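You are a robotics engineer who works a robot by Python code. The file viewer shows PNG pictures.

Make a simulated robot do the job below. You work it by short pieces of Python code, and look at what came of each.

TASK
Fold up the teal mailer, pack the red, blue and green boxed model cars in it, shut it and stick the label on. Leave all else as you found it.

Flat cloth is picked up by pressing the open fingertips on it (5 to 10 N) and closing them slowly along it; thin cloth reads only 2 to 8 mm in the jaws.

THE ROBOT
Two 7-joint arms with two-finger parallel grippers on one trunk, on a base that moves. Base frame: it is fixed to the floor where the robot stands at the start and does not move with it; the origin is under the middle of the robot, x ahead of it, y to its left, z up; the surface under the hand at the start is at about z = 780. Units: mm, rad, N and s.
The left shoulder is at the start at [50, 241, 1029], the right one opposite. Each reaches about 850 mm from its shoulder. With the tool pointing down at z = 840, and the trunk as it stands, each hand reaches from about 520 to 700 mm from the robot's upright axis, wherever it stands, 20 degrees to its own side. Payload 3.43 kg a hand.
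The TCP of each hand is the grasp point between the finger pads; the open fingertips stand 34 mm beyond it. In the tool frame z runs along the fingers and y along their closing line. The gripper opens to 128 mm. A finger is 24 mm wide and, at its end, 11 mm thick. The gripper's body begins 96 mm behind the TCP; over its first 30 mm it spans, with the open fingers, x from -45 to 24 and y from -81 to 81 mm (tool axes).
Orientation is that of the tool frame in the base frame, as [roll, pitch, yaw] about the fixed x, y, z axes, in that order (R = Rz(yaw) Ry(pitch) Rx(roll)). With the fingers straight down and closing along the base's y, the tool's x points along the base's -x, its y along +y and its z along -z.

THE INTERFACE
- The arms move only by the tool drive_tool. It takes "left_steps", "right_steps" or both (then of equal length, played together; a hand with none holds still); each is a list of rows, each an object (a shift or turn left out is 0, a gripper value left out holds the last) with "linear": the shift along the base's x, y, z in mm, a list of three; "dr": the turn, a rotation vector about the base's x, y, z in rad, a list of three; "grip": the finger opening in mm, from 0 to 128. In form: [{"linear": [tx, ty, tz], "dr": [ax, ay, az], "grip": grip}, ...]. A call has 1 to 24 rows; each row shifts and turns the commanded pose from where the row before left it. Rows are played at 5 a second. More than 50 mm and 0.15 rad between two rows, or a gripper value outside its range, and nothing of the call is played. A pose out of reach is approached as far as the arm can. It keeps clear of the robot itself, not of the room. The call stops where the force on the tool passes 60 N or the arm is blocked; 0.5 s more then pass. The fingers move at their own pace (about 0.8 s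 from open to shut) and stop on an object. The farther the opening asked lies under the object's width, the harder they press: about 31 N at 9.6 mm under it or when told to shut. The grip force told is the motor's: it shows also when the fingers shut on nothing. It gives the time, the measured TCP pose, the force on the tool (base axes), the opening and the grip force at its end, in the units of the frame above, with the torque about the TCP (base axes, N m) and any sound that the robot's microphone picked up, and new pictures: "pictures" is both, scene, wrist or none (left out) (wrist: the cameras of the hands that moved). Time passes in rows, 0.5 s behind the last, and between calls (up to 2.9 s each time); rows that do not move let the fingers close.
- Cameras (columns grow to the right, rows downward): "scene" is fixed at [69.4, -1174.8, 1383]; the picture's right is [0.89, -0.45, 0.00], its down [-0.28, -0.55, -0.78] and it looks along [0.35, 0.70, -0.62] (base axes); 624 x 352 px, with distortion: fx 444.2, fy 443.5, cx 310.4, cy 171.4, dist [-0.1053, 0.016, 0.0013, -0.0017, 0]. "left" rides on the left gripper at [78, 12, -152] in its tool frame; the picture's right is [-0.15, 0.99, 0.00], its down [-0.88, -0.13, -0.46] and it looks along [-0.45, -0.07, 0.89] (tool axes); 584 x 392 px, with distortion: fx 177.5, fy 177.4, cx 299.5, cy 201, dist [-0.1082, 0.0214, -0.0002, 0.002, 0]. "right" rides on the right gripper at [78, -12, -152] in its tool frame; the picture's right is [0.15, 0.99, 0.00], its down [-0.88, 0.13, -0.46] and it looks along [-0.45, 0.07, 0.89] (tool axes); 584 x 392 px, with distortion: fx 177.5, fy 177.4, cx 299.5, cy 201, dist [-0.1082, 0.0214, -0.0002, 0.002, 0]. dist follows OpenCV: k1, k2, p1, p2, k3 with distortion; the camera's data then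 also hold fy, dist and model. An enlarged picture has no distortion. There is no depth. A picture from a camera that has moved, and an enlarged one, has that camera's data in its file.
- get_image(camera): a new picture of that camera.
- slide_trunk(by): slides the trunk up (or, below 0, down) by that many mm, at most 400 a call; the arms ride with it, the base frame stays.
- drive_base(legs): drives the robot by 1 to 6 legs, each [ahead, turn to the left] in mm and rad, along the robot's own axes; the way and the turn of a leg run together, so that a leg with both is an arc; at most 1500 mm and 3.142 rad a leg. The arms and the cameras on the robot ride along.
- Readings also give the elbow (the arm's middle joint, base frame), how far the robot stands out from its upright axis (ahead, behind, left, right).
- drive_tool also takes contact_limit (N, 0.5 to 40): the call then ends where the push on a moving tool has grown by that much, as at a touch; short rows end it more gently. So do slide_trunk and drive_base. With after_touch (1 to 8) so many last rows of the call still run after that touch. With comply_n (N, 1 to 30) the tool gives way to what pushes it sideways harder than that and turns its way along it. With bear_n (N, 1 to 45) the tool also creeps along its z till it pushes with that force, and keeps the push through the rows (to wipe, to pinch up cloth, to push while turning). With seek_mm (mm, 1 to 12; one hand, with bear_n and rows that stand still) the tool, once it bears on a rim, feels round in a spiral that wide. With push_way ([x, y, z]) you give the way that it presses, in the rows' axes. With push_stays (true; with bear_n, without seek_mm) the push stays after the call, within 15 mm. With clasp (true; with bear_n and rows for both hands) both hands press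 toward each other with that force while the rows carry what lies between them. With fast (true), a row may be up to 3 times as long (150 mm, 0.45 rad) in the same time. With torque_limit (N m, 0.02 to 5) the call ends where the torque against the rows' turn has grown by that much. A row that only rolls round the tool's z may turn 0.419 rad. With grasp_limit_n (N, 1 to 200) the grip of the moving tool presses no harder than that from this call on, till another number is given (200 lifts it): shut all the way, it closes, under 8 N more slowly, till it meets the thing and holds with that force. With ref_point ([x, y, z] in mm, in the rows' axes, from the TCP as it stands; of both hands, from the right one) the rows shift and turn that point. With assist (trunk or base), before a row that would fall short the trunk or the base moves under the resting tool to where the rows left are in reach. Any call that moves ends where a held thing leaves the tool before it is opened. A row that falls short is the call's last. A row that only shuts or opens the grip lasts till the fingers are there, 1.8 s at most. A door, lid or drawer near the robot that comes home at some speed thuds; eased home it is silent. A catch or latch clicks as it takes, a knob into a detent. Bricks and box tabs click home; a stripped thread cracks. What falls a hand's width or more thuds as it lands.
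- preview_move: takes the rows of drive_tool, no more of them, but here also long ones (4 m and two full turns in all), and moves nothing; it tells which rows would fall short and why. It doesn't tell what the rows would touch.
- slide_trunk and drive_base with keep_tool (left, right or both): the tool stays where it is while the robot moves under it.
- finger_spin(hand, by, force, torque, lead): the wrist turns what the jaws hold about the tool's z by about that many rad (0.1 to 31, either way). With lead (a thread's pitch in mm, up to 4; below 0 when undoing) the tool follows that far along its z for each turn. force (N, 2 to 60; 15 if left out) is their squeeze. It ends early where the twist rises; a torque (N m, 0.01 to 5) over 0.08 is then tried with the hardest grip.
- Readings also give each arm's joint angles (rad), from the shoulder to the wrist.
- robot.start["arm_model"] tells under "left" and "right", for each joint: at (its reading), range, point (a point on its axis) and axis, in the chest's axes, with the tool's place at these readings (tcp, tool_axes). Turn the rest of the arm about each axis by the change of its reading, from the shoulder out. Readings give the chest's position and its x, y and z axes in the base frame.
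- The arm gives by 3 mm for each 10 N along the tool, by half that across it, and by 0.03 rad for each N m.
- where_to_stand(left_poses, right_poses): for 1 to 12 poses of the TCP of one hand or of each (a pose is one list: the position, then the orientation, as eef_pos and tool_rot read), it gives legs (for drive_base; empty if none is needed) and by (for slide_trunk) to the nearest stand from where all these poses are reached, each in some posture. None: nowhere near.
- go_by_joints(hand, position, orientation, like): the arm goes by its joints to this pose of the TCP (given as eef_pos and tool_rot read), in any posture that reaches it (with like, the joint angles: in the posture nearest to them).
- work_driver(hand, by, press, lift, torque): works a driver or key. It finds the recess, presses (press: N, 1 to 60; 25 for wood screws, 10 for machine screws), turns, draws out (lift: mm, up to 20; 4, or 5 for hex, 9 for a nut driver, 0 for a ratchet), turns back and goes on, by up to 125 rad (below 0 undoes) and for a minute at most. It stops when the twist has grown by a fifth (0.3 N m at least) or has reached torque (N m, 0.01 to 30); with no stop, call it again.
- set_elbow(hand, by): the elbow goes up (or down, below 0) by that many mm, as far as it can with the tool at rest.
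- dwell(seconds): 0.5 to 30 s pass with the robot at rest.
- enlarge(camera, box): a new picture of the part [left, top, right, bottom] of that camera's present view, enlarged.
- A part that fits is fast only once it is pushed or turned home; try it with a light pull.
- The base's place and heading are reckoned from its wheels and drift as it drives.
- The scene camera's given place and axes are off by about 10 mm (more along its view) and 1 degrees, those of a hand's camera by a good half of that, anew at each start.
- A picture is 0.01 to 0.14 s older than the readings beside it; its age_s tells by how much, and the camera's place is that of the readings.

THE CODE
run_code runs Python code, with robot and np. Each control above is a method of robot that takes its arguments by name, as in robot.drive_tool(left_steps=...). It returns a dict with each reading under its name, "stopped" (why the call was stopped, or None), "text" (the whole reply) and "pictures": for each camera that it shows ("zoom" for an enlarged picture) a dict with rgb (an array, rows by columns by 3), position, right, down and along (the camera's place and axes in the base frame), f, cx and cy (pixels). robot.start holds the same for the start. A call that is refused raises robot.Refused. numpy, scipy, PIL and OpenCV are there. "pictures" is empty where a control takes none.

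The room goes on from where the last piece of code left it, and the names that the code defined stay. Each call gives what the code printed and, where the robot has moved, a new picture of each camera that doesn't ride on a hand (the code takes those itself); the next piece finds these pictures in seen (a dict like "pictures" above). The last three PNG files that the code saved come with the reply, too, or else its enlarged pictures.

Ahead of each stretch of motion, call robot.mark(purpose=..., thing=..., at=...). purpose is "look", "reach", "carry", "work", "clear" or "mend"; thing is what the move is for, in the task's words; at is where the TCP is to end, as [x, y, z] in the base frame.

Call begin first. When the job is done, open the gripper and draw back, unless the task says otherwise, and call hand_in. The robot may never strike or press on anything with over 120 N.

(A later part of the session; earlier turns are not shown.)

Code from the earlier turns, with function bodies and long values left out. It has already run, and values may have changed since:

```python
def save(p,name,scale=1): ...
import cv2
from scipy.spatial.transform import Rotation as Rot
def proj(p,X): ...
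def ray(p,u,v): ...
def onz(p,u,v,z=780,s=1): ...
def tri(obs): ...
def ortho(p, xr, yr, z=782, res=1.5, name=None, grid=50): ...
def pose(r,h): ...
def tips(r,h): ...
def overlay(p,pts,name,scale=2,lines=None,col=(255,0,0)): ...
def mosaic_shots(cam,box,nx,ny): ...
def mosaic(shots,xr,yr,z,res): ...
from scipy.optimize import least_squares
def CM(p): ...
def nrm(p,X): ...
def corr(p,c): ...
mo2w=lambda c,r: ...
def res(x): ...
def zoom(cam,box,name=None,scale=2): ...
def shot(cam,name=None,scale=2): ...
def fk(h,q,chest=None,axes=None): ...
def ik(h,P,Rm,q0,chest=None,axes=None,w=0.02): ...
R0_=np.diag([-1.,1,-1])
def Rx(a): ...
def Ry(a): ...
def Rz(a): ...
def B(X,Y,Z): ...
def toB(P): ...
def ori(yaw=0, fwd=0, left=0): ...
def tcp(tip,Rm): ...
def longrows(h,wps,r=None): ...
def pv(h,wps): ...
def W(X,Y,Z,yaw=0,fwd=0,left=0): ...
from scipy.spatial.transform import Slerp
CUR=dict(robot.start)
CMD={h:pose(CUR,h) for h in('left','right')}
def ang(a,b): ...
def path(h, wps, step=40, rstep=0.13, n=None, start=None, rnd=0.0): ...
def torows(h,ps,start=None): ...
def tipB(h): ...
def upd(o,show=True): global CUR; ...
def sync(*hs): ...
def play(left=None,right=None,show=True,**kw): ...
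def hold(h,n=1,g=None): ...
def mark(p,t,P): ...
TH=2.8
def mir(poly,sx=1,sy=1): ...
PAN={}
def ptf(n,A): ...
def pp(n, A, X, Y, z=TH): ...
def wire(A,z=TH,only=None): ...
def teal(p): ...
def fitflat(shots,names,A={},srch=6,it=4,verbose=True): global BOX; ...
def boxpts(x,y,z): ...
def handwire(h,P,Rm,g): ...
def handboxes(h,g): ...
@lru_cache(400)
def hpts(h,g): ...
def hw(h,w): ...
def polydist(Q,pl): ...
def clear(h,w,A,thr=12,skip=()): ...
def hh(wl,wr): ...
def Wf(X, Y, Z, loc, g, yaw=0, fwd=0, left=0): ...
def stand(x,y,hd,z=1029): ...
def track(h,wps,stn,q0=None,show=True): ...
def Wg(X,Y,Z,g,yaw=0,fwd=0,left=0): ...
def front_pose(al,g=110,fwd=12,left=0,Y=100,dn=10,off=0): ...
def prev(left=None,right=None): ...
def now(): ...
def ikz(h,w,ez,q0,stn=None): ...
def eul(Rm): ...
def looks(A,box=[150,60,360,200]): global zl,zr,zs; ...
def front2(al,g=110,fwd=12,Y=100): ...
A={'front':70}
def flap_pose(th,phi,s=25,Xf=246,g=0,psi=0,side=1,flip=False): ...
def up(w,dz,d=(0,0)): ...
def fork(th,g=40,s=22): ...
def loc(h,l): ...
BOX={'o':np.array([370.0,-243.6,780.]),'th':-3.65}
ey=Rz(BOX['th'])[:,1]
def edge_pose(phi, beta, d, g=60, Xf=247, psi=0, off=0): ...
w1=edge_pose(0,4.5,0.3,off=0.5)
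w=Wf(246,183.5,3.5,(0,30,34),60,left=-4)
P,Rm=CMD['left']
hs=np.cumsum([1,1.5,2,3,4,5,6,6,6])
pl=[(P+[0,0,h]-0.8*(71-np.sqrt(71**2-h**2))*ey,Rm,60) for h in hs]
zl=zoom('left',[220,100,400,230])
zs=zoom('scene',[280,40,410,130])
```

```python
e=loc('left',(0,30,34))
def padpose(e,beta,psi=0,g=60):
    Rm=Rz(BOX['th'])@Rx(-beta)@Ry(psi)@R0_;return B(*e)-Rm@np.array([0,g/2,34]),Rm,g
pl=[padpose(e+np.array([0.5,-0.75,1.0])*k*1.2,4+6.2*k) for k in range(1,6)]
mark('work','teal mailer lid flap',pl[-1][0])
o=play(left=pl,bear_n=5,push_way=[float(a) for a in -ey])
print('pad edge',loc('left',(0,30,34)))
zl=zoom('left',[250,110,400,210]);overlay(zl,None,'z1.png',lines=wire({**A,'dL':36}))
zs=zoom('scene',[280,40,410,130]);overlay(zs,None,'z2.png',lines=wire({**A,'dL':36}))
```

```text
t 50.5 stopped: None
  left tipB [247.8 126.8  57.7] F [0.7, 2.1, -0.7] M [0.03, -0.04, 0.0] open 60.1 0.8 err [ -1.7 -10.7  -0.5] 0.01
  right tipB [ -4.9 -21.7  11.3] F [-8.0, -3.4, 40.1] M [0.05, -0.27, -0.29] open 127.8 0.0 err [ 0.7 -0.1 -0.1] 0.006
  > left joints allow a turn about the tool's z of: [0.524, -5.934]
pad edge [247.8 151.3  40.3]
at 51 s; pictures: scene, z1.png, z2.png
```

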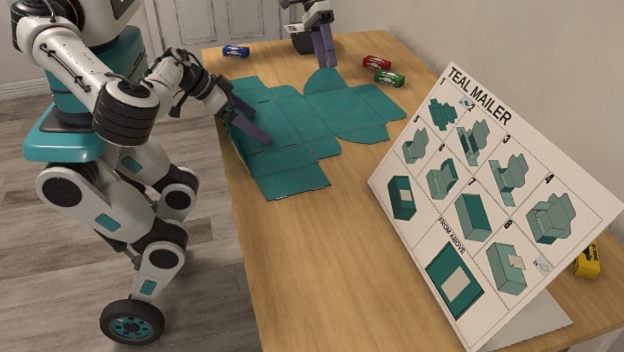

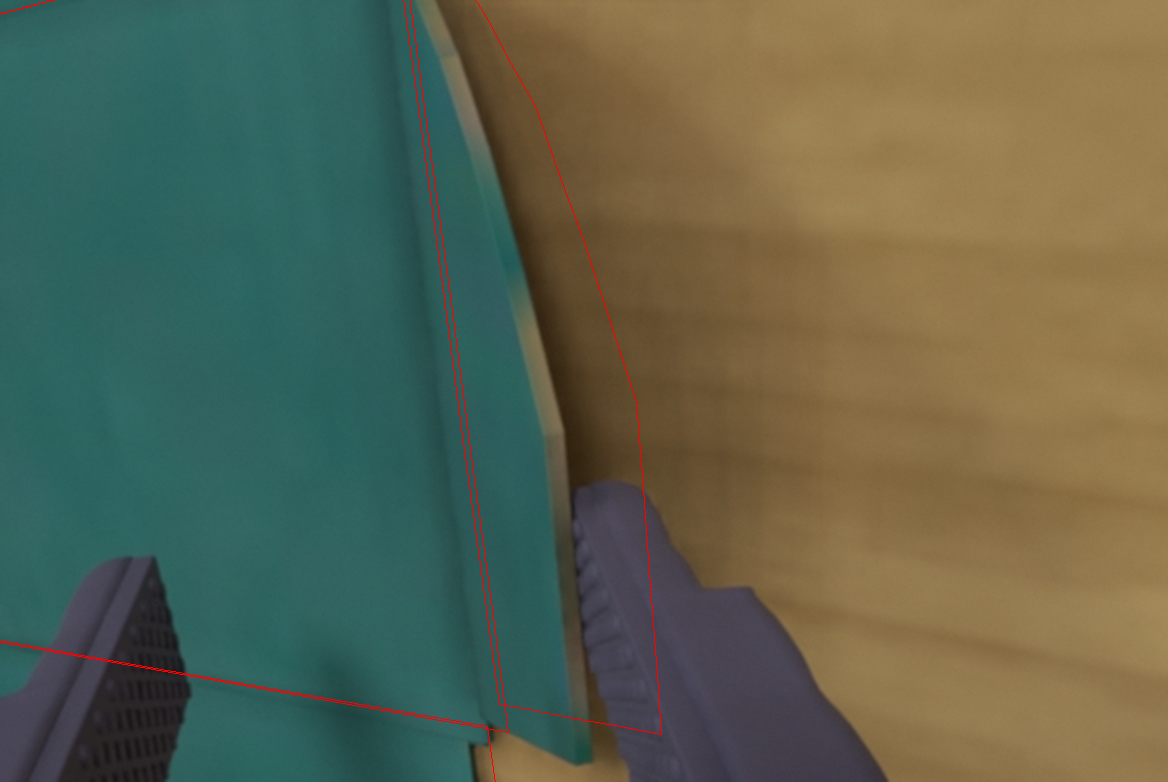

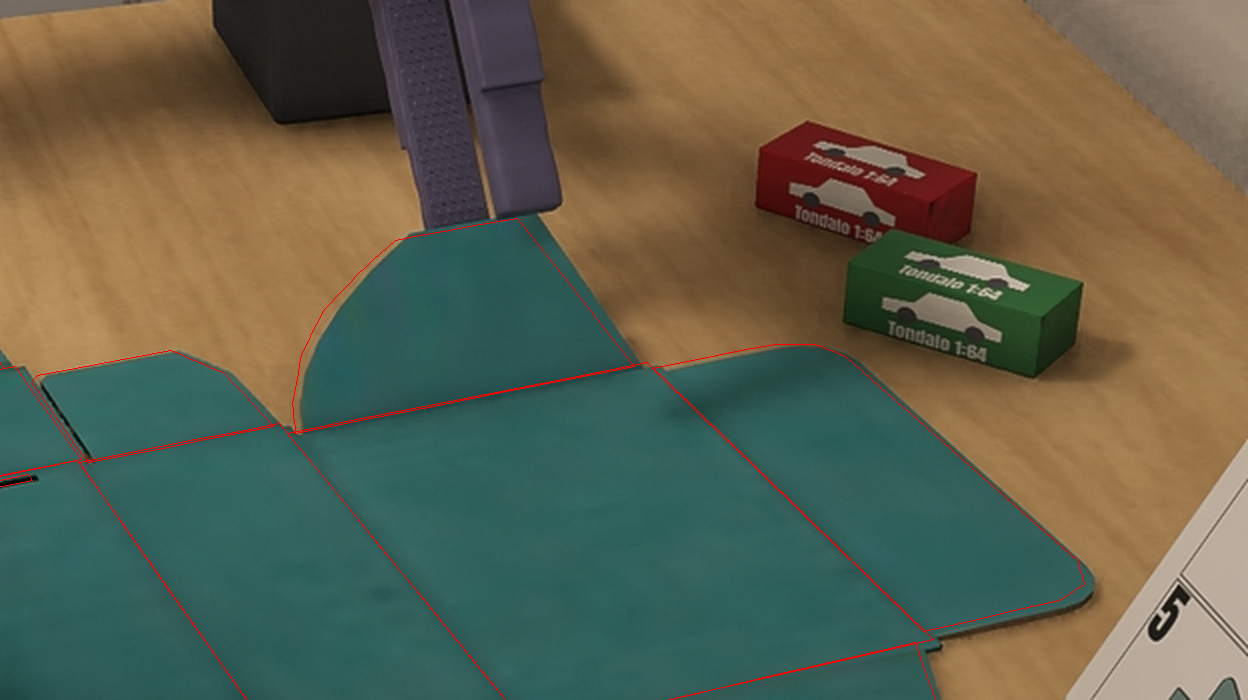

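```python
FL3=['beL','beR','oL','oR','iL','iR','dR','tuck']
SS=[zoom('scene',b) for b in([185,70,300,140],[205,140,340,215],[280,70,410,145],[250,130,365,205])]
fitflat(SS,FL3);bs=dict(BOX)
LS=[zoom('left',b) for b in([120,0,300,120],[260,0,440,120],[60,100,260,250],[220,100,400,230])]
fitflat(LS,FL3);bl=dict(BOX)
BOX={'o':(bs['o']+2*bl['o'])/3,'th':(bs['th']*2+bl['th'])/3};ex=Rz(BOX['th'])[:,0];ey=Rz(BOX['th'])[:,1]
def fork(th,g=36,s=20,left=-68):
    tip=pp('lid',{'back':th},246,108.3+s,0)
    return Wf(*tip,(0,g/2,34),g,yaw=-90,left=left)
fp=flap_pose(0,45,psi=-15,g=3)
def shifty(w,g): return (w[0]-w[1][:,1]*(g-3)/2,w[1],g)
pinch=path('left',[shifty(flap_pose(0,47,s=38,psi=-8),56),shifty(fp,40),shifty(fp,14),(fp[0],fp[1],10)],step=14)
sw=[flap_pose(*a,psi=-15) for a in[(4,44),(10,42),(17,39),(24,36),(31,32),(38,28),(45,24),(52,20),(59,16),(66,13),(73,10),(80,8)]]
ov=[fork(t) for t in(84,92,102,112,120,126)]
allp=pinch+sw+ov
print([round(ang(a[1],b[1]),2) for a,b in zip(allp[1:],allp)]);print([round(np.linalg.norm(a[0]-b[0])) for a,b in zip(allp[1:],allp)])
prev(left=allp)
track('left',[fp]+sw[1::2]+ov[::2]+ov[-1:],now())
wr=(*pose(CUR,'right'),128)
for t in(120,126): print(clear('right',wr,{**A,'back':t},30),clear('left',fork(t),{**A,'back':t},20),hh(fork(t),wr))
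```

```text
299 pts, median residual 0.16 {'o': array([ 371.1, -244.1,  780. ]), 'th': np.float64(-4.215365897280627)}
138 pts, median residual 0.39 {'o': array([ 371.2, -245.7,  780. ]), 'th': np.float64(-4.653387839030637)}
[np.float64(0.1), np.float64(0.08), np.float64(0.03), np.float64(0.0), np.float64(0.07), np.float64(0.11), np.float64(0.13), np.float64(0.13), np.float64(0.14), np.float64(0.14), np.float64(0.14), np.float64(0.14), np.float64(0.14), np.float64(0.13), np.float64(0.13), np.float64(0.13), np.float64(0.25), np.float64(0.0), np.float64(0.0), np.float64(0.0), np.float64(0.0), np.float64(0.0)]
[11, 11, 10, 11, 12, 18, 20, 20, 19, 19, 19, 18, 18, 19, 19, 20, 23, 24, 30, 30, 24, 18]
23 rows: left hand would fall short: row 12, 13, 14, 15, 16, 17, 18, 19, 20, 21, 22, 23 (row 12: joint 7 at its end (1 is at the shoulder); short by 8.0 mm and 0.07 rad; another posture of the arm reaches the last pose; with assist the robot looks for a place from which the rows are in reach)
  q [1.24, 0.23, -0.89, 0.33, -1.42, 1.5, -2.98] err 2.2 0.01 elbow [343. 296. -86.] wrist [ 640.  302. -133.]
  q [1.1, 0.44, -0.85, 0.87, -1.44, 1.37, -2.83] err 0.0 0.0 elbow [ 312.  359. -117.] wrist [ 607.  302. -106.]
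  q [0.97, 0.61, -0.78, 1.28, -1.48, 1.2, -2.82] err 0.0 0.0 elbow [ 274.  407. -137.] wrist [552. 304. -85.]
  q [0.83, 0.72, -0.69, 1.54, -1.47, 1.04, -2.96] err 0.0 0.0 elbow [ 239.  435. -153.] wrist [503. 311. -83.]
  q [0.71, 0.81, -0.64, 1.81, -1.57, 0.89, -2.98] err 7.6 0.09 elbow [ 207.  458. -158.] wrist [448. 299. -73.]
  q [1.12, 1.09, -1.29, 2.03, -1.57, 0.38, -2.98] err 13.3 0.16 elbow [196. 508. -65.] wrist [395. 283. -76.]
  q [2.02, 1.0, -2.46, 2.0, -2.38, -0.37, -2.24] err 0.1 0.0 elbow [218. 495.  64.] wrist [395. 308. -93.]
  q [2.16, 0.92, -2.55, 2.02, -2.58, -0.38, -2.17] err 0.0 0.0 elbow [223. 481.  95.] wrist [397. 296. -66.]
  q [2.14, 1.02, -2.5, 2.22, -2.58, -0.22, -2.24] err 0.0 0.0 elbow [204. 499.  80.] wrist [347. 280. -68.]
  q [1.93, 1.13, -2.34, 2.38, -2.62, -0.04, -2.32] err 0.0 0.0 elbow [190. 516.  38.] wrist [299. 265. -86.]
  q [1.8, 1.16, -2.25, 2.41, -2.66, 0.02, -2.35] err 0.0 0.0 elbow [186. 520.  19.] wrist [285. 260. -96.]
{'base': ('tip+', 0.4), 'front': ('fin+', 13.4), 'feR': ('fin-', 21.2), 'oR': ('tip-', 24.5), 'table': ('tip+', 3.2)} {'lid': ('tip+', 15.5), 'dL': ('tip+', 0.0)} (81, 'tip-', 'fin+')
{'base': ('tip+', 0.4), 'front': ('fin+', 13.4), 'lid': ('ebox', 28.6), 'feR': ('fin-', 21.2), 'oR': ('tip-', 24.5), 'table': ('tip+', 3.2)} {'lid': ('tip+', 15.9), 'dL': ('tip+', 0.0)} (73, 'tip-', 'fin+')
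at 51 s; pictures: scene, 161_zoom.png, 162_zoom.png, 163_zoom.png
```

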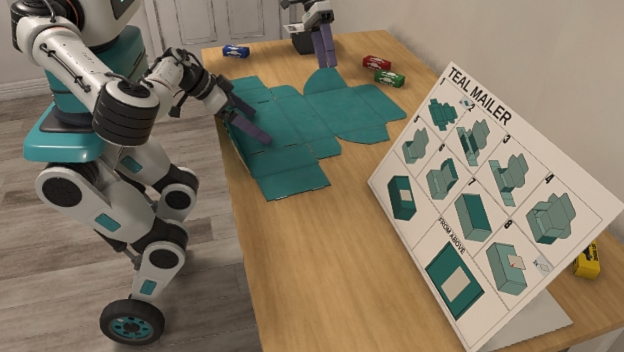

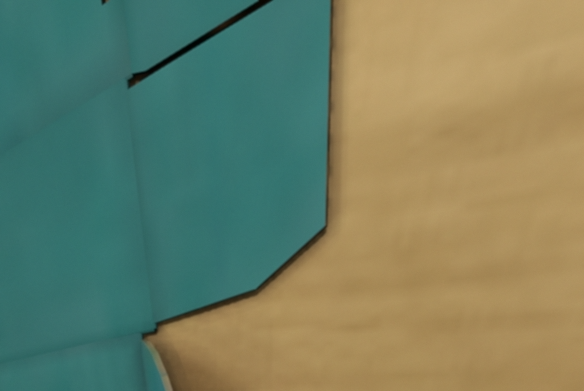

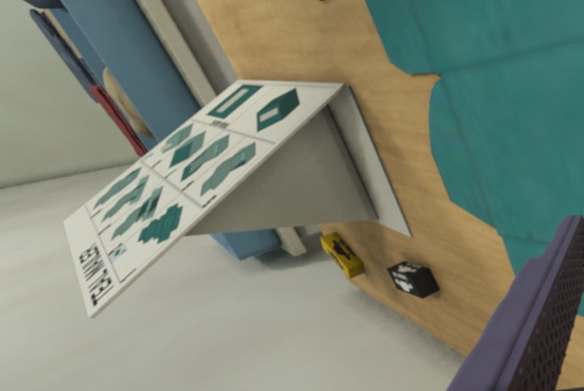

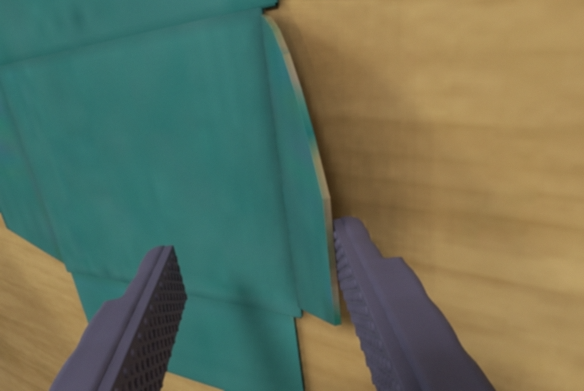

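```python
def fork(th,Rm,g=36,s=22):
    tip=pp('lid',{'back':th},246,108.3+s,0)
    # the back pad's trailing edge carries the flap
    n=Rz(BOX['th'])@ptf('lid',{'back':th})[:3,2]
    c=[np.array([sx*12,g/2,34.]) for sx in(1,-1)];l=max(c,key=lambda v:(Rm@v)@n)
    return B(*tip)-Rm@l,Rm,g
def variant(psi,phis,thl=76):
    fp=flap_pose(0,45,psi=psi,g=3)
    ths=np.r_[4,np.linspace(10,thl,10)]
    sw=[flap_pose(t,np.interp(t,[0,thl],phis),psi=psi) for t in ths]
    Rf=sw[-1][1]
    ov=[fork(t,Rf) for t in(thl+6,92,104,114,122,127)]
    return fp,sw,ov
for psi,ph in[(0,(45,25)),(0,(45,15)),(-8,(45,28)),(8,(45,15))]:
    fp,sw,ov=variant(psi,ph);print(psi,ph);prev(left=[fp]+sw+ov)
    track('left',[fp,sw[4],sw[7],sw[-1],ov[2],ov[-1]],now())
```

```text
0 (45, 25)
18 rows: left hand would fall short: row 16, 17, 18 (row 16: joint 4 at its end (1 is at the shoulder); short by 19.0 mm and 0.0 rad; the last pose is in reach with the trunk moved by 50.0 mm; with assist the robot looks for a place from which the rows are in reach)
  q [1.21, 0.6, -1.33, 1.08, -1.18, 0.98, -2.62] err 0.0 0.0 elbow [301. 401. -89.] wrist [ 577.  288. -128.]
  q [1.1, 0.93, -1.26, 1.77, -1.68, 0.52, -2.43] err 0.0 0.0 elbow [231. 479. -84.] wrist [455. 279. -97.]
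  q [0.8, 1.03, -1.03, 2.06, -2.23, 0.36, -2.3] err 0.0 0.0 elbow [ 182.  499. -113.] wrist [ 380.  273. -109.]
  q [0.39, 1.03, -0.76, 2.22, -2.62, 0.21, -2.43] err 0.0 0.0 elbow [ 129.  500. -153.] wrist [ 321.  269. -140.]
  q [0.1, 0.93, -0.59, 2.49, -2.84, 0.42, -2.39] err 0.5 0.0 elbow [  86.  483. -192.] wrist [ 244.  236. -127.]
  q [-0.24, 0.78, -0.53, 2.49, -2.84, 0.27, -2.72] err 12.7 0.06 elbow [  12.  452. -225.] wrist [ 198.  221. -178.]
0 (45, 15)
18 rows: left hand would fall short: row 9, 10 (row 9: joint 7 at its end (1 is at the shoulder); short by 4.0 mm and 0.035 rad; another posture of the arm reaches the last pose; with assist the robot looks for a place from which the rows are in reach)
  q [1.21, 0.6, -1.33, 1.08, -1.18, 0.98, -2.62] err 0.0 0.0 elbow [301. 401. -89.] wrist [ 577.  288. -128.]
  q [1.08, 0.95, -1.27, 1.72, -1.45, 0.46, -2.67] err 0.0 0.0 elbow [226. 481. -88.] wrist [ 460.  294. -112.]
  q [0.8, 1.04, -1.05, 1.95, -1.56, 0.24, -2.98] err 0.7 0.01 elbow [ 179.  500. -113.] wrist [ 398.  295. -127.]
  q [1.15, 1.17, -1.61, 2.05, -2.21, -0.24, -2.63] err 0.1 0.0 elbow [177. 519. -58.] wrist [ 360.  299. -152.]
  q [0.34, 1.14, -0.8, 2.37, -2.49, 0.09, -2.56] err 0.0 0.0 elbow [ 111.  516. -131.] wrist [ 278.  266. -137.]
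  q [-0.05, 1.03, -0.63, 2.48, -2.69, 0.14, -2.63] err 0.0 0.0 elbow [  57.  501. -171.] wrist [ 219.  248. -166.]
-8 (45, 28)
18 rows: left hand would fall short: row 15, 16, 17, 18 (row 15: joint 4 at its end (1 is at the shoulder); short by 14.0 mm and 0.0 rad; the last pose is in reach with the trunk moved by 100.0 mm; with assist the robot looks for a place from which the rows are in reach)
  q [1.24, 0.46, -1.28, 0.77, -1.09, 1.21, -2.81] err 0.0 0.0 elbow [322. 362. -88.] wrist [ 613.  298. -130.]
  q [1.16, 0.88, -1.23, 1.65, -1.48, 0.72, -2.6] err 0.0 0.0 elbow [248. 467. -79.] wrist [486. 283. -74.]
  q [1.01, 1.03, -1.15, 2.03, -1.97, 0.51, -2.43] err 0.0 0.0 elbow [202. 498. -86.] wrist [398. 270. -74.]
  q [0.62, 1.08, -0.9, 2.29, -2.55, 0.42, -2.35] err 0.0 0.0 elbow [ 153.  507. -123.] wrist [ 321.  259. -101.]
  q [0.45, 1.03, -0.82, 2.49, -2.74, 0.56, -2.25] err 10.0 0.04 elbow [ 138.  499. -149.] wrist [262. 231. -95.]
  q [-0.01, 0.87, -0.65, 2.49, -2.84, 0.41, -2.54] err 27.6 0.13 elbow [  63.  471. -209.] wrist [ 220.  220. -157.]
8 (45, 15)
18 rows: every row is in reach
  q [1.21, 0.7, -1.4, 1.3, -1.33, 0.77, -2.42] err 0.0 0.0 elbow [285. 426. -85.] wrist [ 542.  275. -129.]
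  q [0.96, 0.96, -1.21, 1.82, -1.9, 0.32, -2.29] err 0.0 0.0 elbow [ 211.  485. -105.] wrist [ 431.  282. -133.]
  q [0.71, 1.04, -1.07, 1.97, -2.13, 0.04, -2.48] err 0.0 0.0 elbow [ 170.  500. -124.] wrist [ 380.  288. -159.]
  q [0.69, 1.1, -1.18, 2.01, -2.39, -0.3, -2.6] err 0.0 0.0 elbow [ 155.  509. -116.] wrist [ 353.  295. -189.]
  q [0.13, 1.04, -0.69, 2.32, -2.44, -0.06, -2.77] err 0.0 0.0 elbow [  87.  502. -165.] wrist [ 270.  263. -174.]
  q [-0.17, 0.95, -0.62, 2.4, -2.55, -0.06, -2.91] err 0.0 0.0 elbow [  34.  486. -190.] wrist [ 211.  244. -202.]
at 51 s; pictures: scene
```

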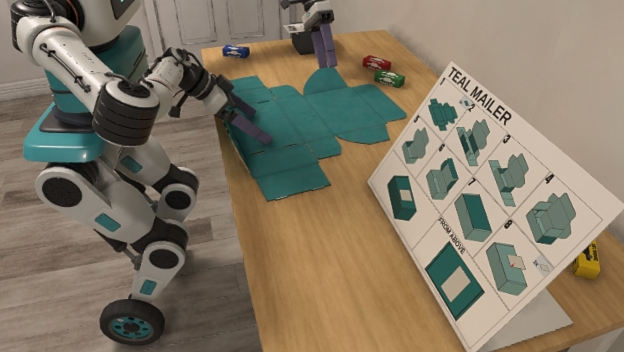

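```python
def variant2(psi,keys,thf=50):
    fp=flap_pose(0,45,psi=psi,g=3)
    sw=[flap_pose(t,np.interp(t,[0,thf],[45,28]),psi=psi) for t in(3,8,15,22,29,36,43,thf)]
    Rs=[sw[-1][1]]+[flap_pose(*k[1:3],psi=k[3])[1] for k in keys];sl=Slerp([thf]+[k[0] for k in keys],Rot.from_matrix(np.array(Rs)))
    ov=[fork(t,sl(t).as_matrix(),g) for t,g in[(56,14),(64,24),(73,36),(83,48),(94,48),(105,48),(115,48),(123,48),(128,48)]]
    return fp,sw,ov
for psi,keys in[(4,[(83,68,18,0),(128,72,4,-10)]),(4,[(83,66,20,0),(128,72,8,-5)]),(4,[(94,68,12,-4),(128,68,0,-14)])]:
    fp,sw,ov=variant2(psi,keys);print(psi,keys);prev(left=[fp]+sw+ov)
    track('left',[fp,sw[4],sw[-1],ov[1],ov[3],ov[5],ov[-1]],now())
    print(clear('left',ov[-1],{**A,'back':128},45,skip=('lid','dL','back','tuck')),hh(ov[-1],wr),[round(float(ang(a[1],b[1])),2) for a,b in zip((sw+ov)[1:],sw+ov)])
```

```text
4 [(83, 68, 18, 0), (128, 72, 4, -10)]
18 rows: every row is in reach
  q [1.21, 0.66, -1.36, 1.2, -1.24, 0.87, -2.53] err 0.0 0.0 elbow [292. 415. -88.] wrist [ 559.  282. -128.]
  q [1.09, 0.94, -1.3, 1.75, -1.69, 0.43, -2.4] err 0.0 0.0 elbow [228. 480. -87.] wrist [ 453.  283. -114.]
  q [0.81, 1.03, -1.09, 1.98, -2.1, 0.22, -2.39] err 0.0 0.0 elbow [ 182.  498. -113.] wrist [ 391.  283. -131.]
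  q [0.86, 1.09, -1.14, 2.06, -2.09, 0.16, -2.47] err 0.0 0.0 elbow [176. 508. -98.] wrist [ 375.  282. -117.]
  q [0.69, 1.15, -1.02, 2.24, -2.25, 0.11, -2.52] err 0.0 0.0 elbow [ 149.  517. -103.] wrist [ 327.  275. -116.]
  q [0.99, 1.26, -1.4, 2.35, -2.24, 0.0, -2.52] err 0.1 0.0 elbow [148. 530. -60.] wrist [ 296.  274. -111.]
  q [1.26, 1.26, -1.81, 2.4, -2.44, -0.1, -2.43] err 0.0 0.0 elbow [155. 531. -39.] wrist [ 272.  270. -132.]
{} (76, 'tip-', 'fin+') [0.09, 0.13, 0.13, 0.13, 0.13, 0.13, 0.13, 0.06, 0.08, 0.09, 0.1, 0.07, 0.07, 0.07, 0.05, 0.03]
4 [(83, 66, 20, 0), (128, 72, 8, -5)]
18 rows: every row is in reach
  q [1.21, 0.66, -1.36, 1.2, -1.24, 0.87, -2.53] err 0.0 0.0 elbow [292. 415. -88.] wrist [ 559.  282. -128.]
  q [1.09, 0.94, -1.3, 1.75, -1.69, 0.43, -2.4] err 0.0 0.0 elbow [228. 480. -87.] wrist [ 453.  283. -114.]
  q [0.81, 1.03, -1.09, 1.98, -2.1, 0.22, -2.39] err 0.0 0.0 elbow [ 182.  498. -113.] wrist [ 391.  283. -131.]
  q [0.82, 1.08, -1.08, 2.08, -2.13, 0.2, -2.43] err 0.0 0.0 elbow [ 175.  506. -104.] wrist [ 373.  280. -114.]
  q [0.62, 1.12, -0.93, 2.27, -2.33, 0.2, -2.41] err 0.0 0.0 elbow [ 147.  513. -115.] wrist [ 323.  269. -109.]
  q [0.55, 1.2, -0.96, 2.39, -2.38, 0.13, -2.46] err 0.0 0.0 elbow [ 127.  524. -103.] wrist [ 282.  266. -116.]
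  q [0.5, 1.24, -1.1, 2.44, -2.47, 0.01, -2.56] err 0.0 0.0 elbow [ 115.  528. -100.] wrist [ 248.  263. -148.]
{} (73, 'tip-', 'fin+') [0.09, 0.13, 0.13, 0.13, 0.13, 0.13, 0.13, 0.05, 0.07, 0.08, 0.09, 0.06, 0.06, 0.05, 0.04, 0.03]
4 [(94, 68, 12, -4), (128, 68, 0, -14)]
18 rows: every row is in reach
  q [1.21, 0.66, -1.36, 1.2, -1.24, 0.87, -2.53] err 0.0 0.0 elbow [292. 415. -88.] wrist [ 559.  282. -128.]
  q [1.09, 0.94, -1.3, 1.75, -1.69, 0.43, -2.4] err 0.0 0.0 elbow [228. 480. -87.] wrist [ 453.  283. -114.]
  q [0.81, 1.03, -1.09, 1.98, -2.1, 0.22, -2.39] err 0.0 0.0 elbow [ 182.  498. -113.] wrist [ 391.  283. -131.]
  q [0.98, 1.11, -1.26, 2.05, -1.87, 0.13, -2.62] err 0.0 0.0 elbow [183. 510. -82.] wrist [ 381.  286. -111.]
  q [1.24, 1.2, -1.58, 2.2, -1.94, -0.02, -2.61] err 0.1 0.0 elbow [173. 523. -42.] wrist [ 342.  282. -102.]
  q [1.6, 1.23, -2.02, 2.3, -2.26, -0.16, -2.37] err 0.1 0.0 elbow [172. 527.  -5.] wrist [ 314.  282. -105.]
  q [1.8, 1.15, -2.33, 2.32, -2.47, -0.27, -2.22] err 0.0 0.0 elbow [188. 519.  18.] wrist [ 300.  276. -120.]
{} (81, 'tip-', 'fin+') [0.09, 0.13, 0.13, 0.13, 0.13, 0.13, 0.13, 0.06, 0.07, 0.08, 0.09, 0.1, 0.09, 0.08, 0.06, 0.04]
at 51 s; pictures: scene
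```

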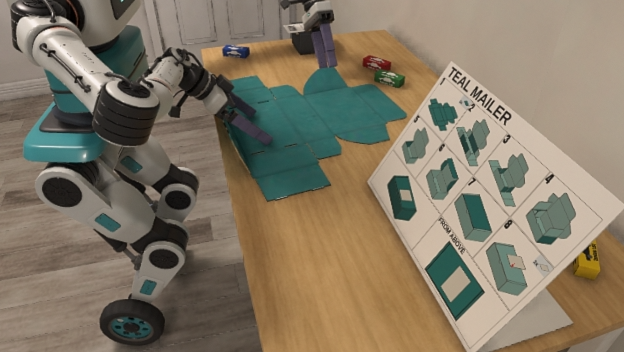

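```python
fp,sw,ov=variant2(4,[(83,66,20,0),(128,72,8,-5)])
pinch=path('left',[shifty(flap_pose(0,47,s=38,psi=2),56),shifty(fp,40),shifty(fp,14),(fp[0],fp[1],8)],step=14)
mark('reach','teal mailer lid flap',fp[0])
o=play(left=pinch+[(fp[0],fp[1],0)]*2,grasp_limit_n=20)
mark('work','teal mailer back wall',sw[-1][0])
o=play(left=sw)
zs=zoom('scene',[200,0,420,160]);overlay(zs,None,'z2.png',lines=wire({**A,'back':50,'dL':28}))
```

```text
t 53.9 stopped: None
  left tipB [246.2 125.6  18.9] F [2.7, 1.6, -0.3] M [-0.04, -0.15, -0.03] open 2.6 19.3 err [ 0.2 -0.3 -0.3] 0.005
  right tipB [ -5.8 -20.3  11.3] F [-8.8, -5.1, 40.6] M [0.08, -0.28, -0.33] open 127.8 0.0 err [ 0.8 -0.1 -0.1] 0.006
  > left_mean force: [1.4, 1.87, -0.16]
  > right_mean force: [-9.08, -4.59, 40.03]
  > left joints allow a turn about the tool's z of: [0.349, -6.283]
t 55.9 stopped: None
  left tipB [178.1 130.8 139.6] F [0.0, 0.6, -6.3] M [0.03, -0.19, 0.17] open 2.6 18.9 err [1.8 0.2 0.5] 0.006
  right tipB [ -3.6 -19.1   9.2] F [-8.1, -4.8, 39.9] M [0.09, -0.29, -0.3] open 127.8 0.0 err [ 3.   0.9 -2.3] 0.007
  > left joints allow a turn about the tool's z of: [1.396, -6.283]
at 56 s; pictures: scene, z2.png
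```

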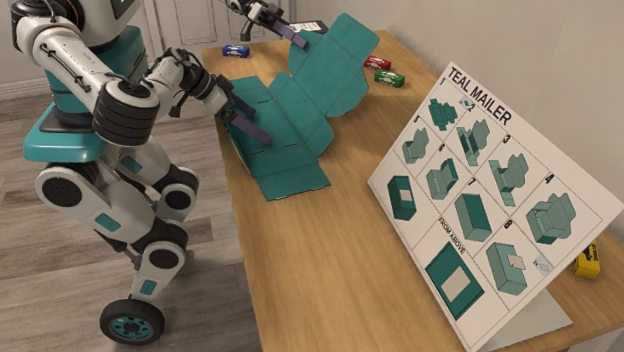

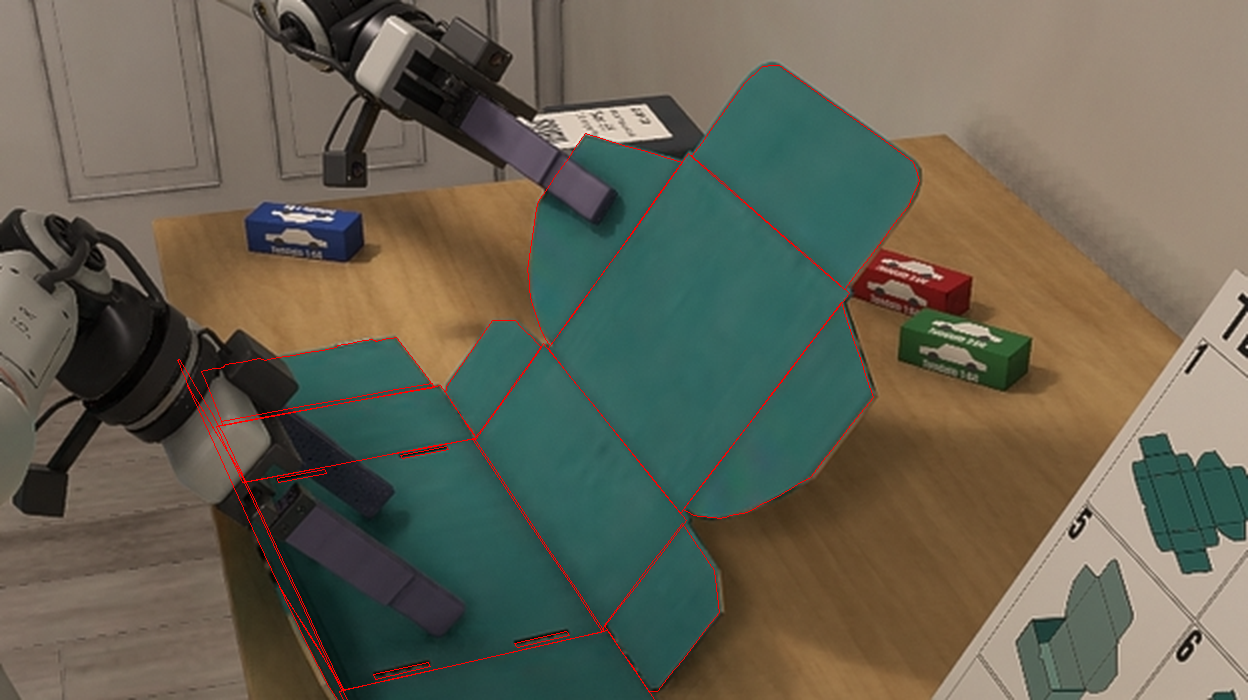

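```python
mark('work','teal mailer back wall',ov[-2][0])
o=play(left=ov[:-1]+[ov[-2]]*2)
zs=zoom('scene',[130,0,380,190]);overlay(zs,None,'z2.png',lines=wire({**A,'back':123,'dL':20},only=['back','lid','tuck','beR','dR','beL','dL']));save(zs,'z1.png',2)
```

```text
t 58.0 stopped: None
  left tipB [-34.  125.6 164.7] F [0.4, 1.1, 0.6] M [0.01, -0.04, 0.02] open 48.2 0.2 err [-0.1  0.1  1. ] 0.005
  right tipB [ -4.9 -21.1  10.9] F [-5.7, -3.8, 38.8] M [0.01, -0.36, -0.62] open 127.8 0.1 err [ 1.6 -0.8 -0.6] 0.015
  > left_mean force: [0.56, 1.27, 0.55]
  > right_mean force: [-6.54, -3.51, 38.97]
  > left joints allow a turn about the tool's z of: [0.873, -6.283]
at 58 s; pictures: scene, z2.png, z1.png
```

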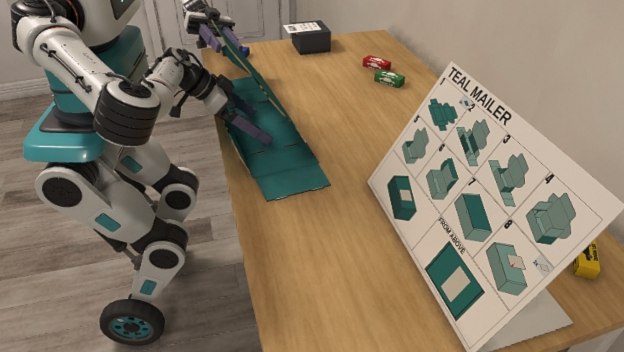

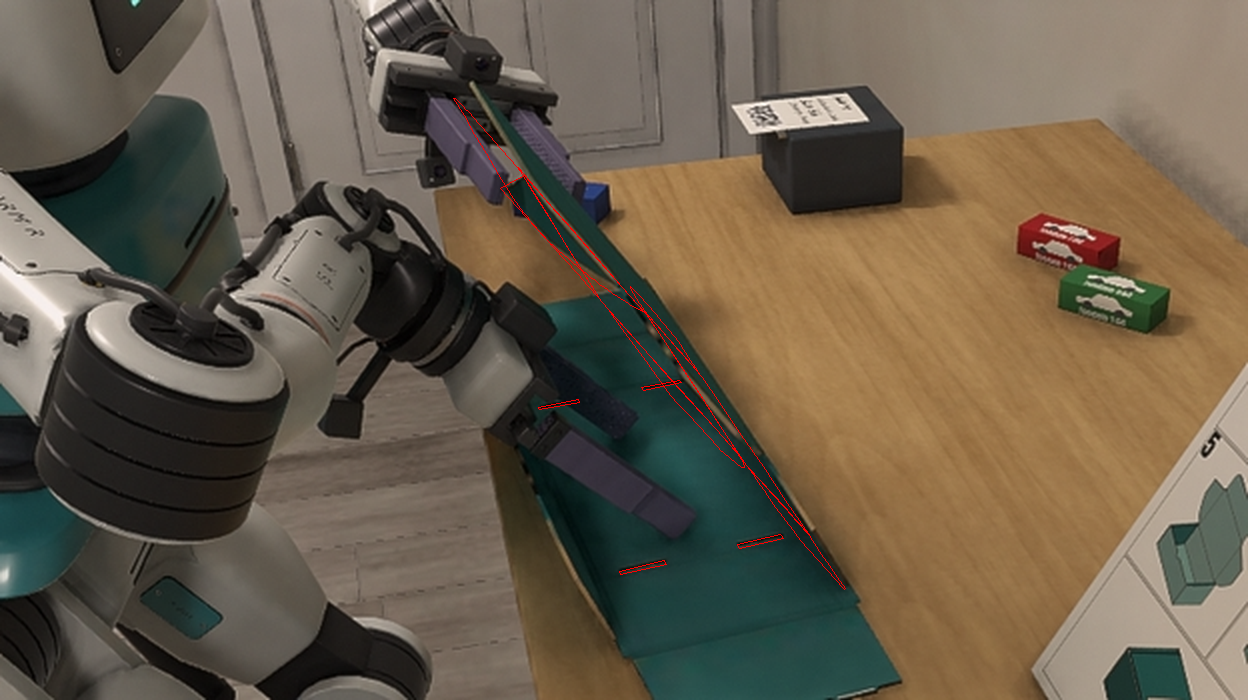

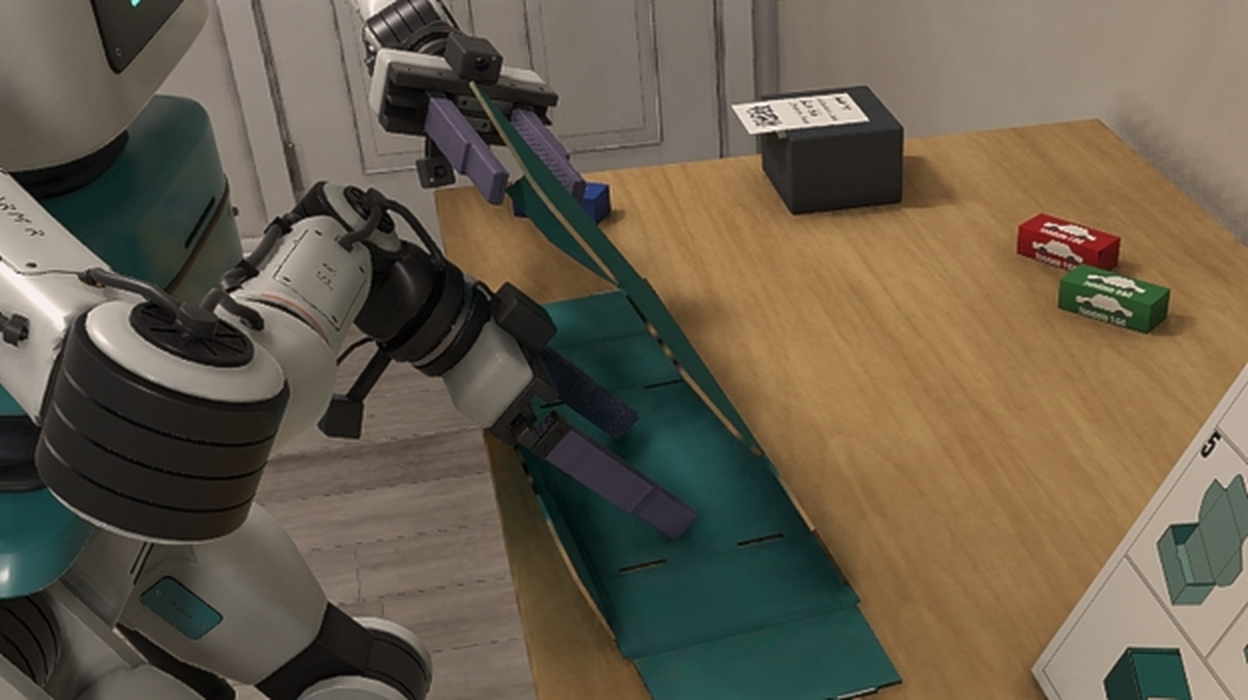

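```python
Rl=flap_pose(76,6,psi=-6)[1]
ex2=[fork(128,ov[-1][1],54),fork(132,Rl,58)]
back=[fork(126,ov[-1][1],54)]+[fork(t,ov[i][1],48) for t,i in[(115,6),(103,5),(91,4),(80,3),(70,2),(62,1),(55,0)]]
ok=prev(left=ex2+back)
if ok:
    mark('work','teal mailer back wall',ex2[-1][0])
    o=play(left=ex2+[ex2[-1]]*2+back+[back[-1]]*2)
    zs=zoom('scene',[200,0,420,160]);overlay(zs,None,'z2.png',lines=wire({**A,'back':55,'dL':22}))
```

```text
10 rows: every row is in reach
t 61.7 stopped: None
  left tipB [167.8 119.2 161.3] F [0.3, -0.3, -0.6] M [-0.03, -0.01, -0.01] open 48.1 0.3 err [ 3.4 -1.1 -1.3] 0.006
  right tipB [ -4.8 -21.   10.9] F [-6.0, -4.0, 39.2] M [0.03, -0.37, -0.54] open 127.8 0.1 err [ 1.7 -0.7 -0.6] 0.015
  > left_mean force: [0.21, -0.05, -0.05]
  > right_mean force: [-6.26, -3.86, 38.72]
  > left joints allow a turn about the tool's z of: [1.396, -6.283]
at 62 s; pictures: scene, z2.png
```

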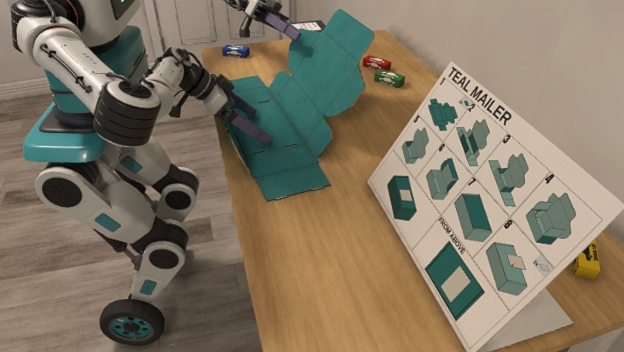

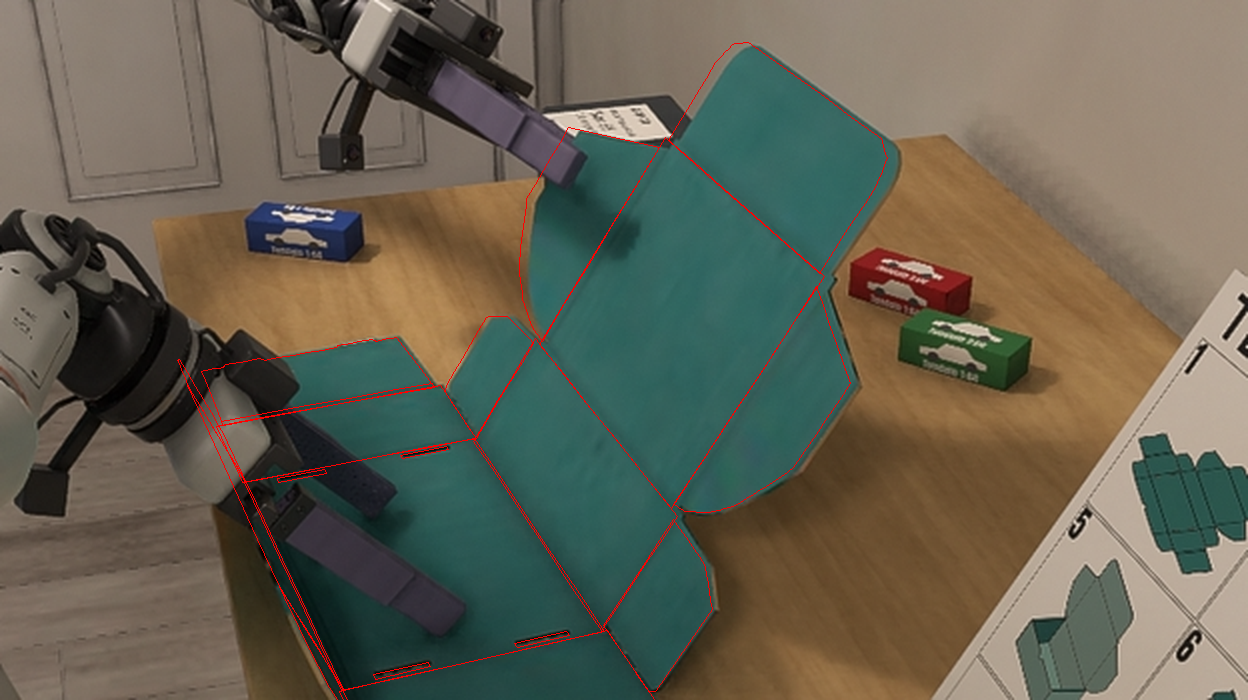

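```python
f48=fork(48,ov[0][1],48)
out=(f48[0]-62*f48[1][:,2]+[0,0,-8],f48[1],48)
pl=path('left',[f48,out],step=22)
P,Rm=CMD['right']
mark('clear','teal mailer lid flap',out[0])
o=play(left=pl,right=path('right',[(P+[-3,0,25],Rm,128)],n=len(pl)))
sync('right');print(loc('right',(12,0,34)))
SS=[zoom('scene',b) for b in([185,70,300,140],[205,140,340,215])]
fitflat(SS,['oL','oR','iL','iR'])
zs=zoom('scene',[200,0,420,160]);overlay(zs,None,'z2.png',lines=wire({**A,'back':50,'dL':22}))
```

```text
t 63.8 stopped: None
  left tipB [145.9 173.  134. ] F [0.1, -0.1, 0.0] M [-0.02, 0.03, -0.02] open 47.9 0.0 err [ 3.3 -1.6 -2. ] 0.003
  right tipB [ -9.3 -19.6  14. ] F [-0.2, 0.5, -0.6] M [-0.02, 0.0, 0.0] open 128.1 0.1 err [  1.5   0.6 -21.5] 0.04
  > left joints allow a turn about the tool's z of: [1.222, -6.109]
  > right joints allow a turn about the tool's z of: [2.967, -5.061]
[-18.5 -19.8   6.3]
69 pts, median residual 0.13 {'o': array([ 368.5, -243.6,  780. ]), 'th': np.float64(-4.260376371103463)}
at 64 s; pictures: scene, z2.png
```

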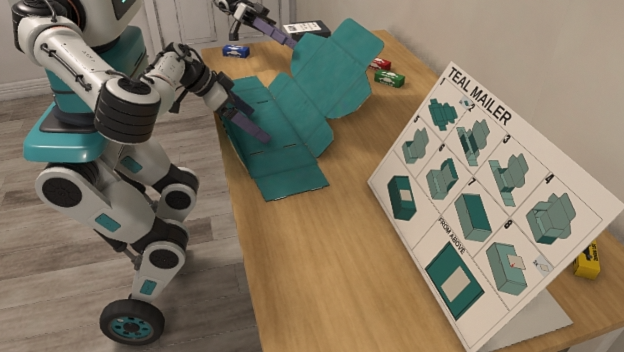

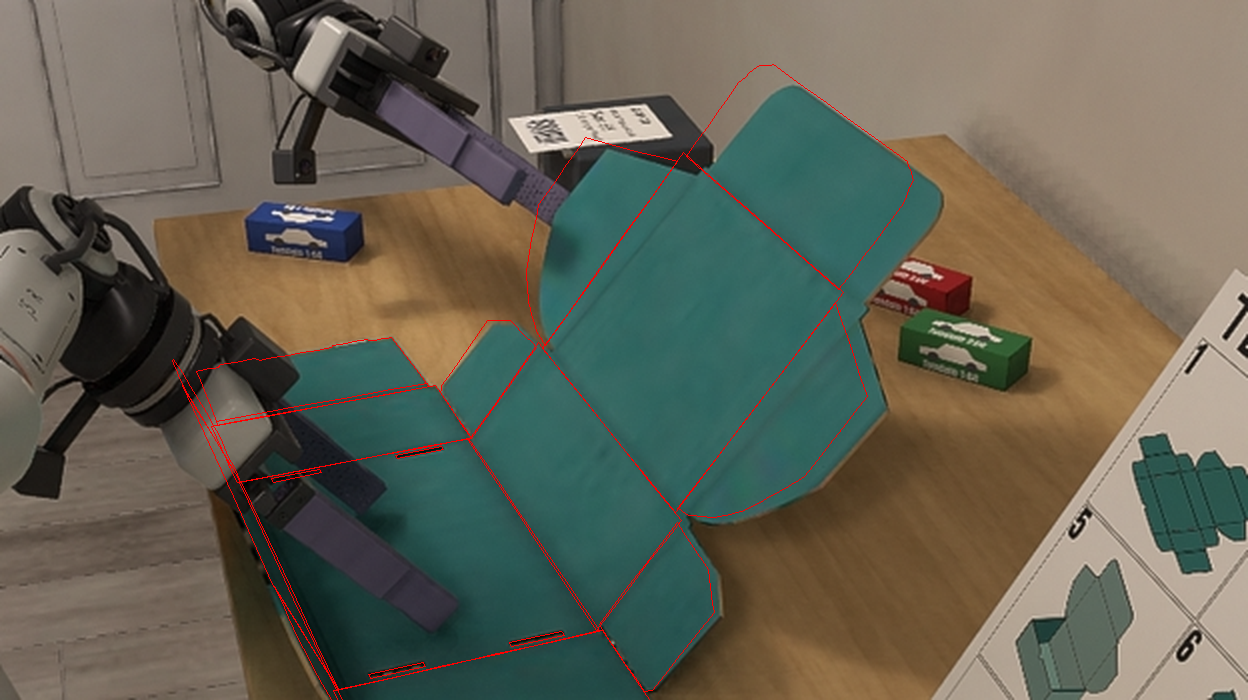

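```python
def fitang(shots,A,free,names,pose_=False,srch=10,it=5,zs_=(0,TH)):
    global BOX
    A=dict(A);B0=dict(BOX)
    def setx(x):
        global BOX
        A2={**A,**dict(zip(free,x[:len(free)]))}
        if pose_: BOX={'o':B0['o']+[x[-3],x[-2],0],'th':B0['th']+x[-1]}
        return A2
    samp=[]
    for n in names:
        pl=np.array(PAN[n][3],float);c=pl.mean(0)
        for a,b in zip(pl,np.roll(pl,-1,0)):
            Ln=np.linalg.norm(b-a)
            if Ln<18: continue
            t=(b-a)/Ln;nn=np.array([t[1],-t[0]]);nn*=np.sign(nn@(a-c))
            for u in np.arange(4,Ln-3,6): samp.append((n,a+t*u,t,nn))
    def geo(A2,p):
        T={n:ptf(n,A2) for n in names};Rb=Rz(BOX['th']);cam=toB(p['position']);out=[]
        for n,q,t,nn in samp:
            z=TH if (cam-T[n]@np.r_[q,0,1][:4][:4][[0,1,2,3]][:4][:3].tolist().__class__([0,0,0]) if False else cam-(T[n]@np.r_[q,0,1])[:3])@T[n][:3,2]>0 else 0
            out.append([(T[n]@np.r_[v,z,1])[:3] for v in(q,q+t,q+nn)])
        return proj(p,np.array(out).reshape(-1,3)@Rb.T+BOX['o']).reshape(-1,3,2)
    x=np.r_[[A.get(f,0) for f in free],[0,0,0] if pose_ else []].astype(float);x0=x.copy()
    for k in range(it):
        A2=setx(x);M=[]
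        for p in shots:
            tl=teal(p);H,Wd=tl.shape;g=geo(A2,p);t=g[:,1]-g[:,0];sc=np.linalg.norm(t,axis=1);nn=np.stack([t[:,1],-t[:,0]],1)/sc[:,None];nn*=np.sign(((g[:,2]-g[:,0])*nn).sum(1))[:,None]
            pm=p['f']/np.linalg.norm(p['position']-BOX['o']);ss=np.linspace(-srch,srch,61)*pm;idx=[];tg=[]
            for i in range(len(g)):
                uv=(g[i,0]+ss[:,None]*nn[i]).astype('float32')
                if uv.min()<1 or uv[:,0].max()>Wd-2 or uv[:,1].max()>H-2: continue
                v=cv2.remap(tl,uv[None,:,0],uv[None,:,1],cv2.INTER_LINEAR)[0]
                if v[:4].mean()>0.2 and v[-4:].mean()<-0.03: idx.append(i);tg.append(uv[np.argmax(v<0.12)])
            if idx: M.append((p,np.array(idx),np.array(tg),nn[idx],pm))
        def f(x):
            A2=setx(x);return np.concatenate([((geo(A2,p)[i,0]-tg)*nn).sum(1)/pm for p,i,tg,nn,pm in M]+[(x-x0)*0.03])
        s=least_squares(f,x,loss='cauchy',f_scale=max(.6,srch/5),diff_step=None,max_nfev=8);x=s.x;srch=max(3,srch*.6)
    A2=setx(x);print(sum(len(m[1]) for m in M),'pts med',round(float(np.median(np.abs(s.fun))),2),{k:round(float(v),1) for k,v in A2.items()},BOX)
    return A2
SS=[zoom('scene',b) for b in([185,70,300,140],[205,140,340,215],[270,10,400,90],[270,70,400,160])]
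A=fitang(SS,{**A,'back':43,'dL':22},['back','lid','tuck','dL','dR'],['oL','oR','iL','iR','beR','beL','dL','dR','tuck'],pose_=True)
overlay(zs,None,'z2.png',lines=wire(A));overlay(shot('left'),None,'z1.png',lines=wire(A))
print(clear('left',(*pose(CUR,'left'),48),A))
```

```text
296 pts med 0.48 {'front': 70.0, 'back': 45.2, 'dL': 22.4, 'lid': 0.1, 'tuck': 2.9, 'dR': 1.0} {'o': array([ 369. , -243.4,  780. ]), 'th': np.float64(-4.3247628738862245)}
{'dL': ('tip+', 8.8)}
at 64 s; pictures: z2.png, z1.png
```

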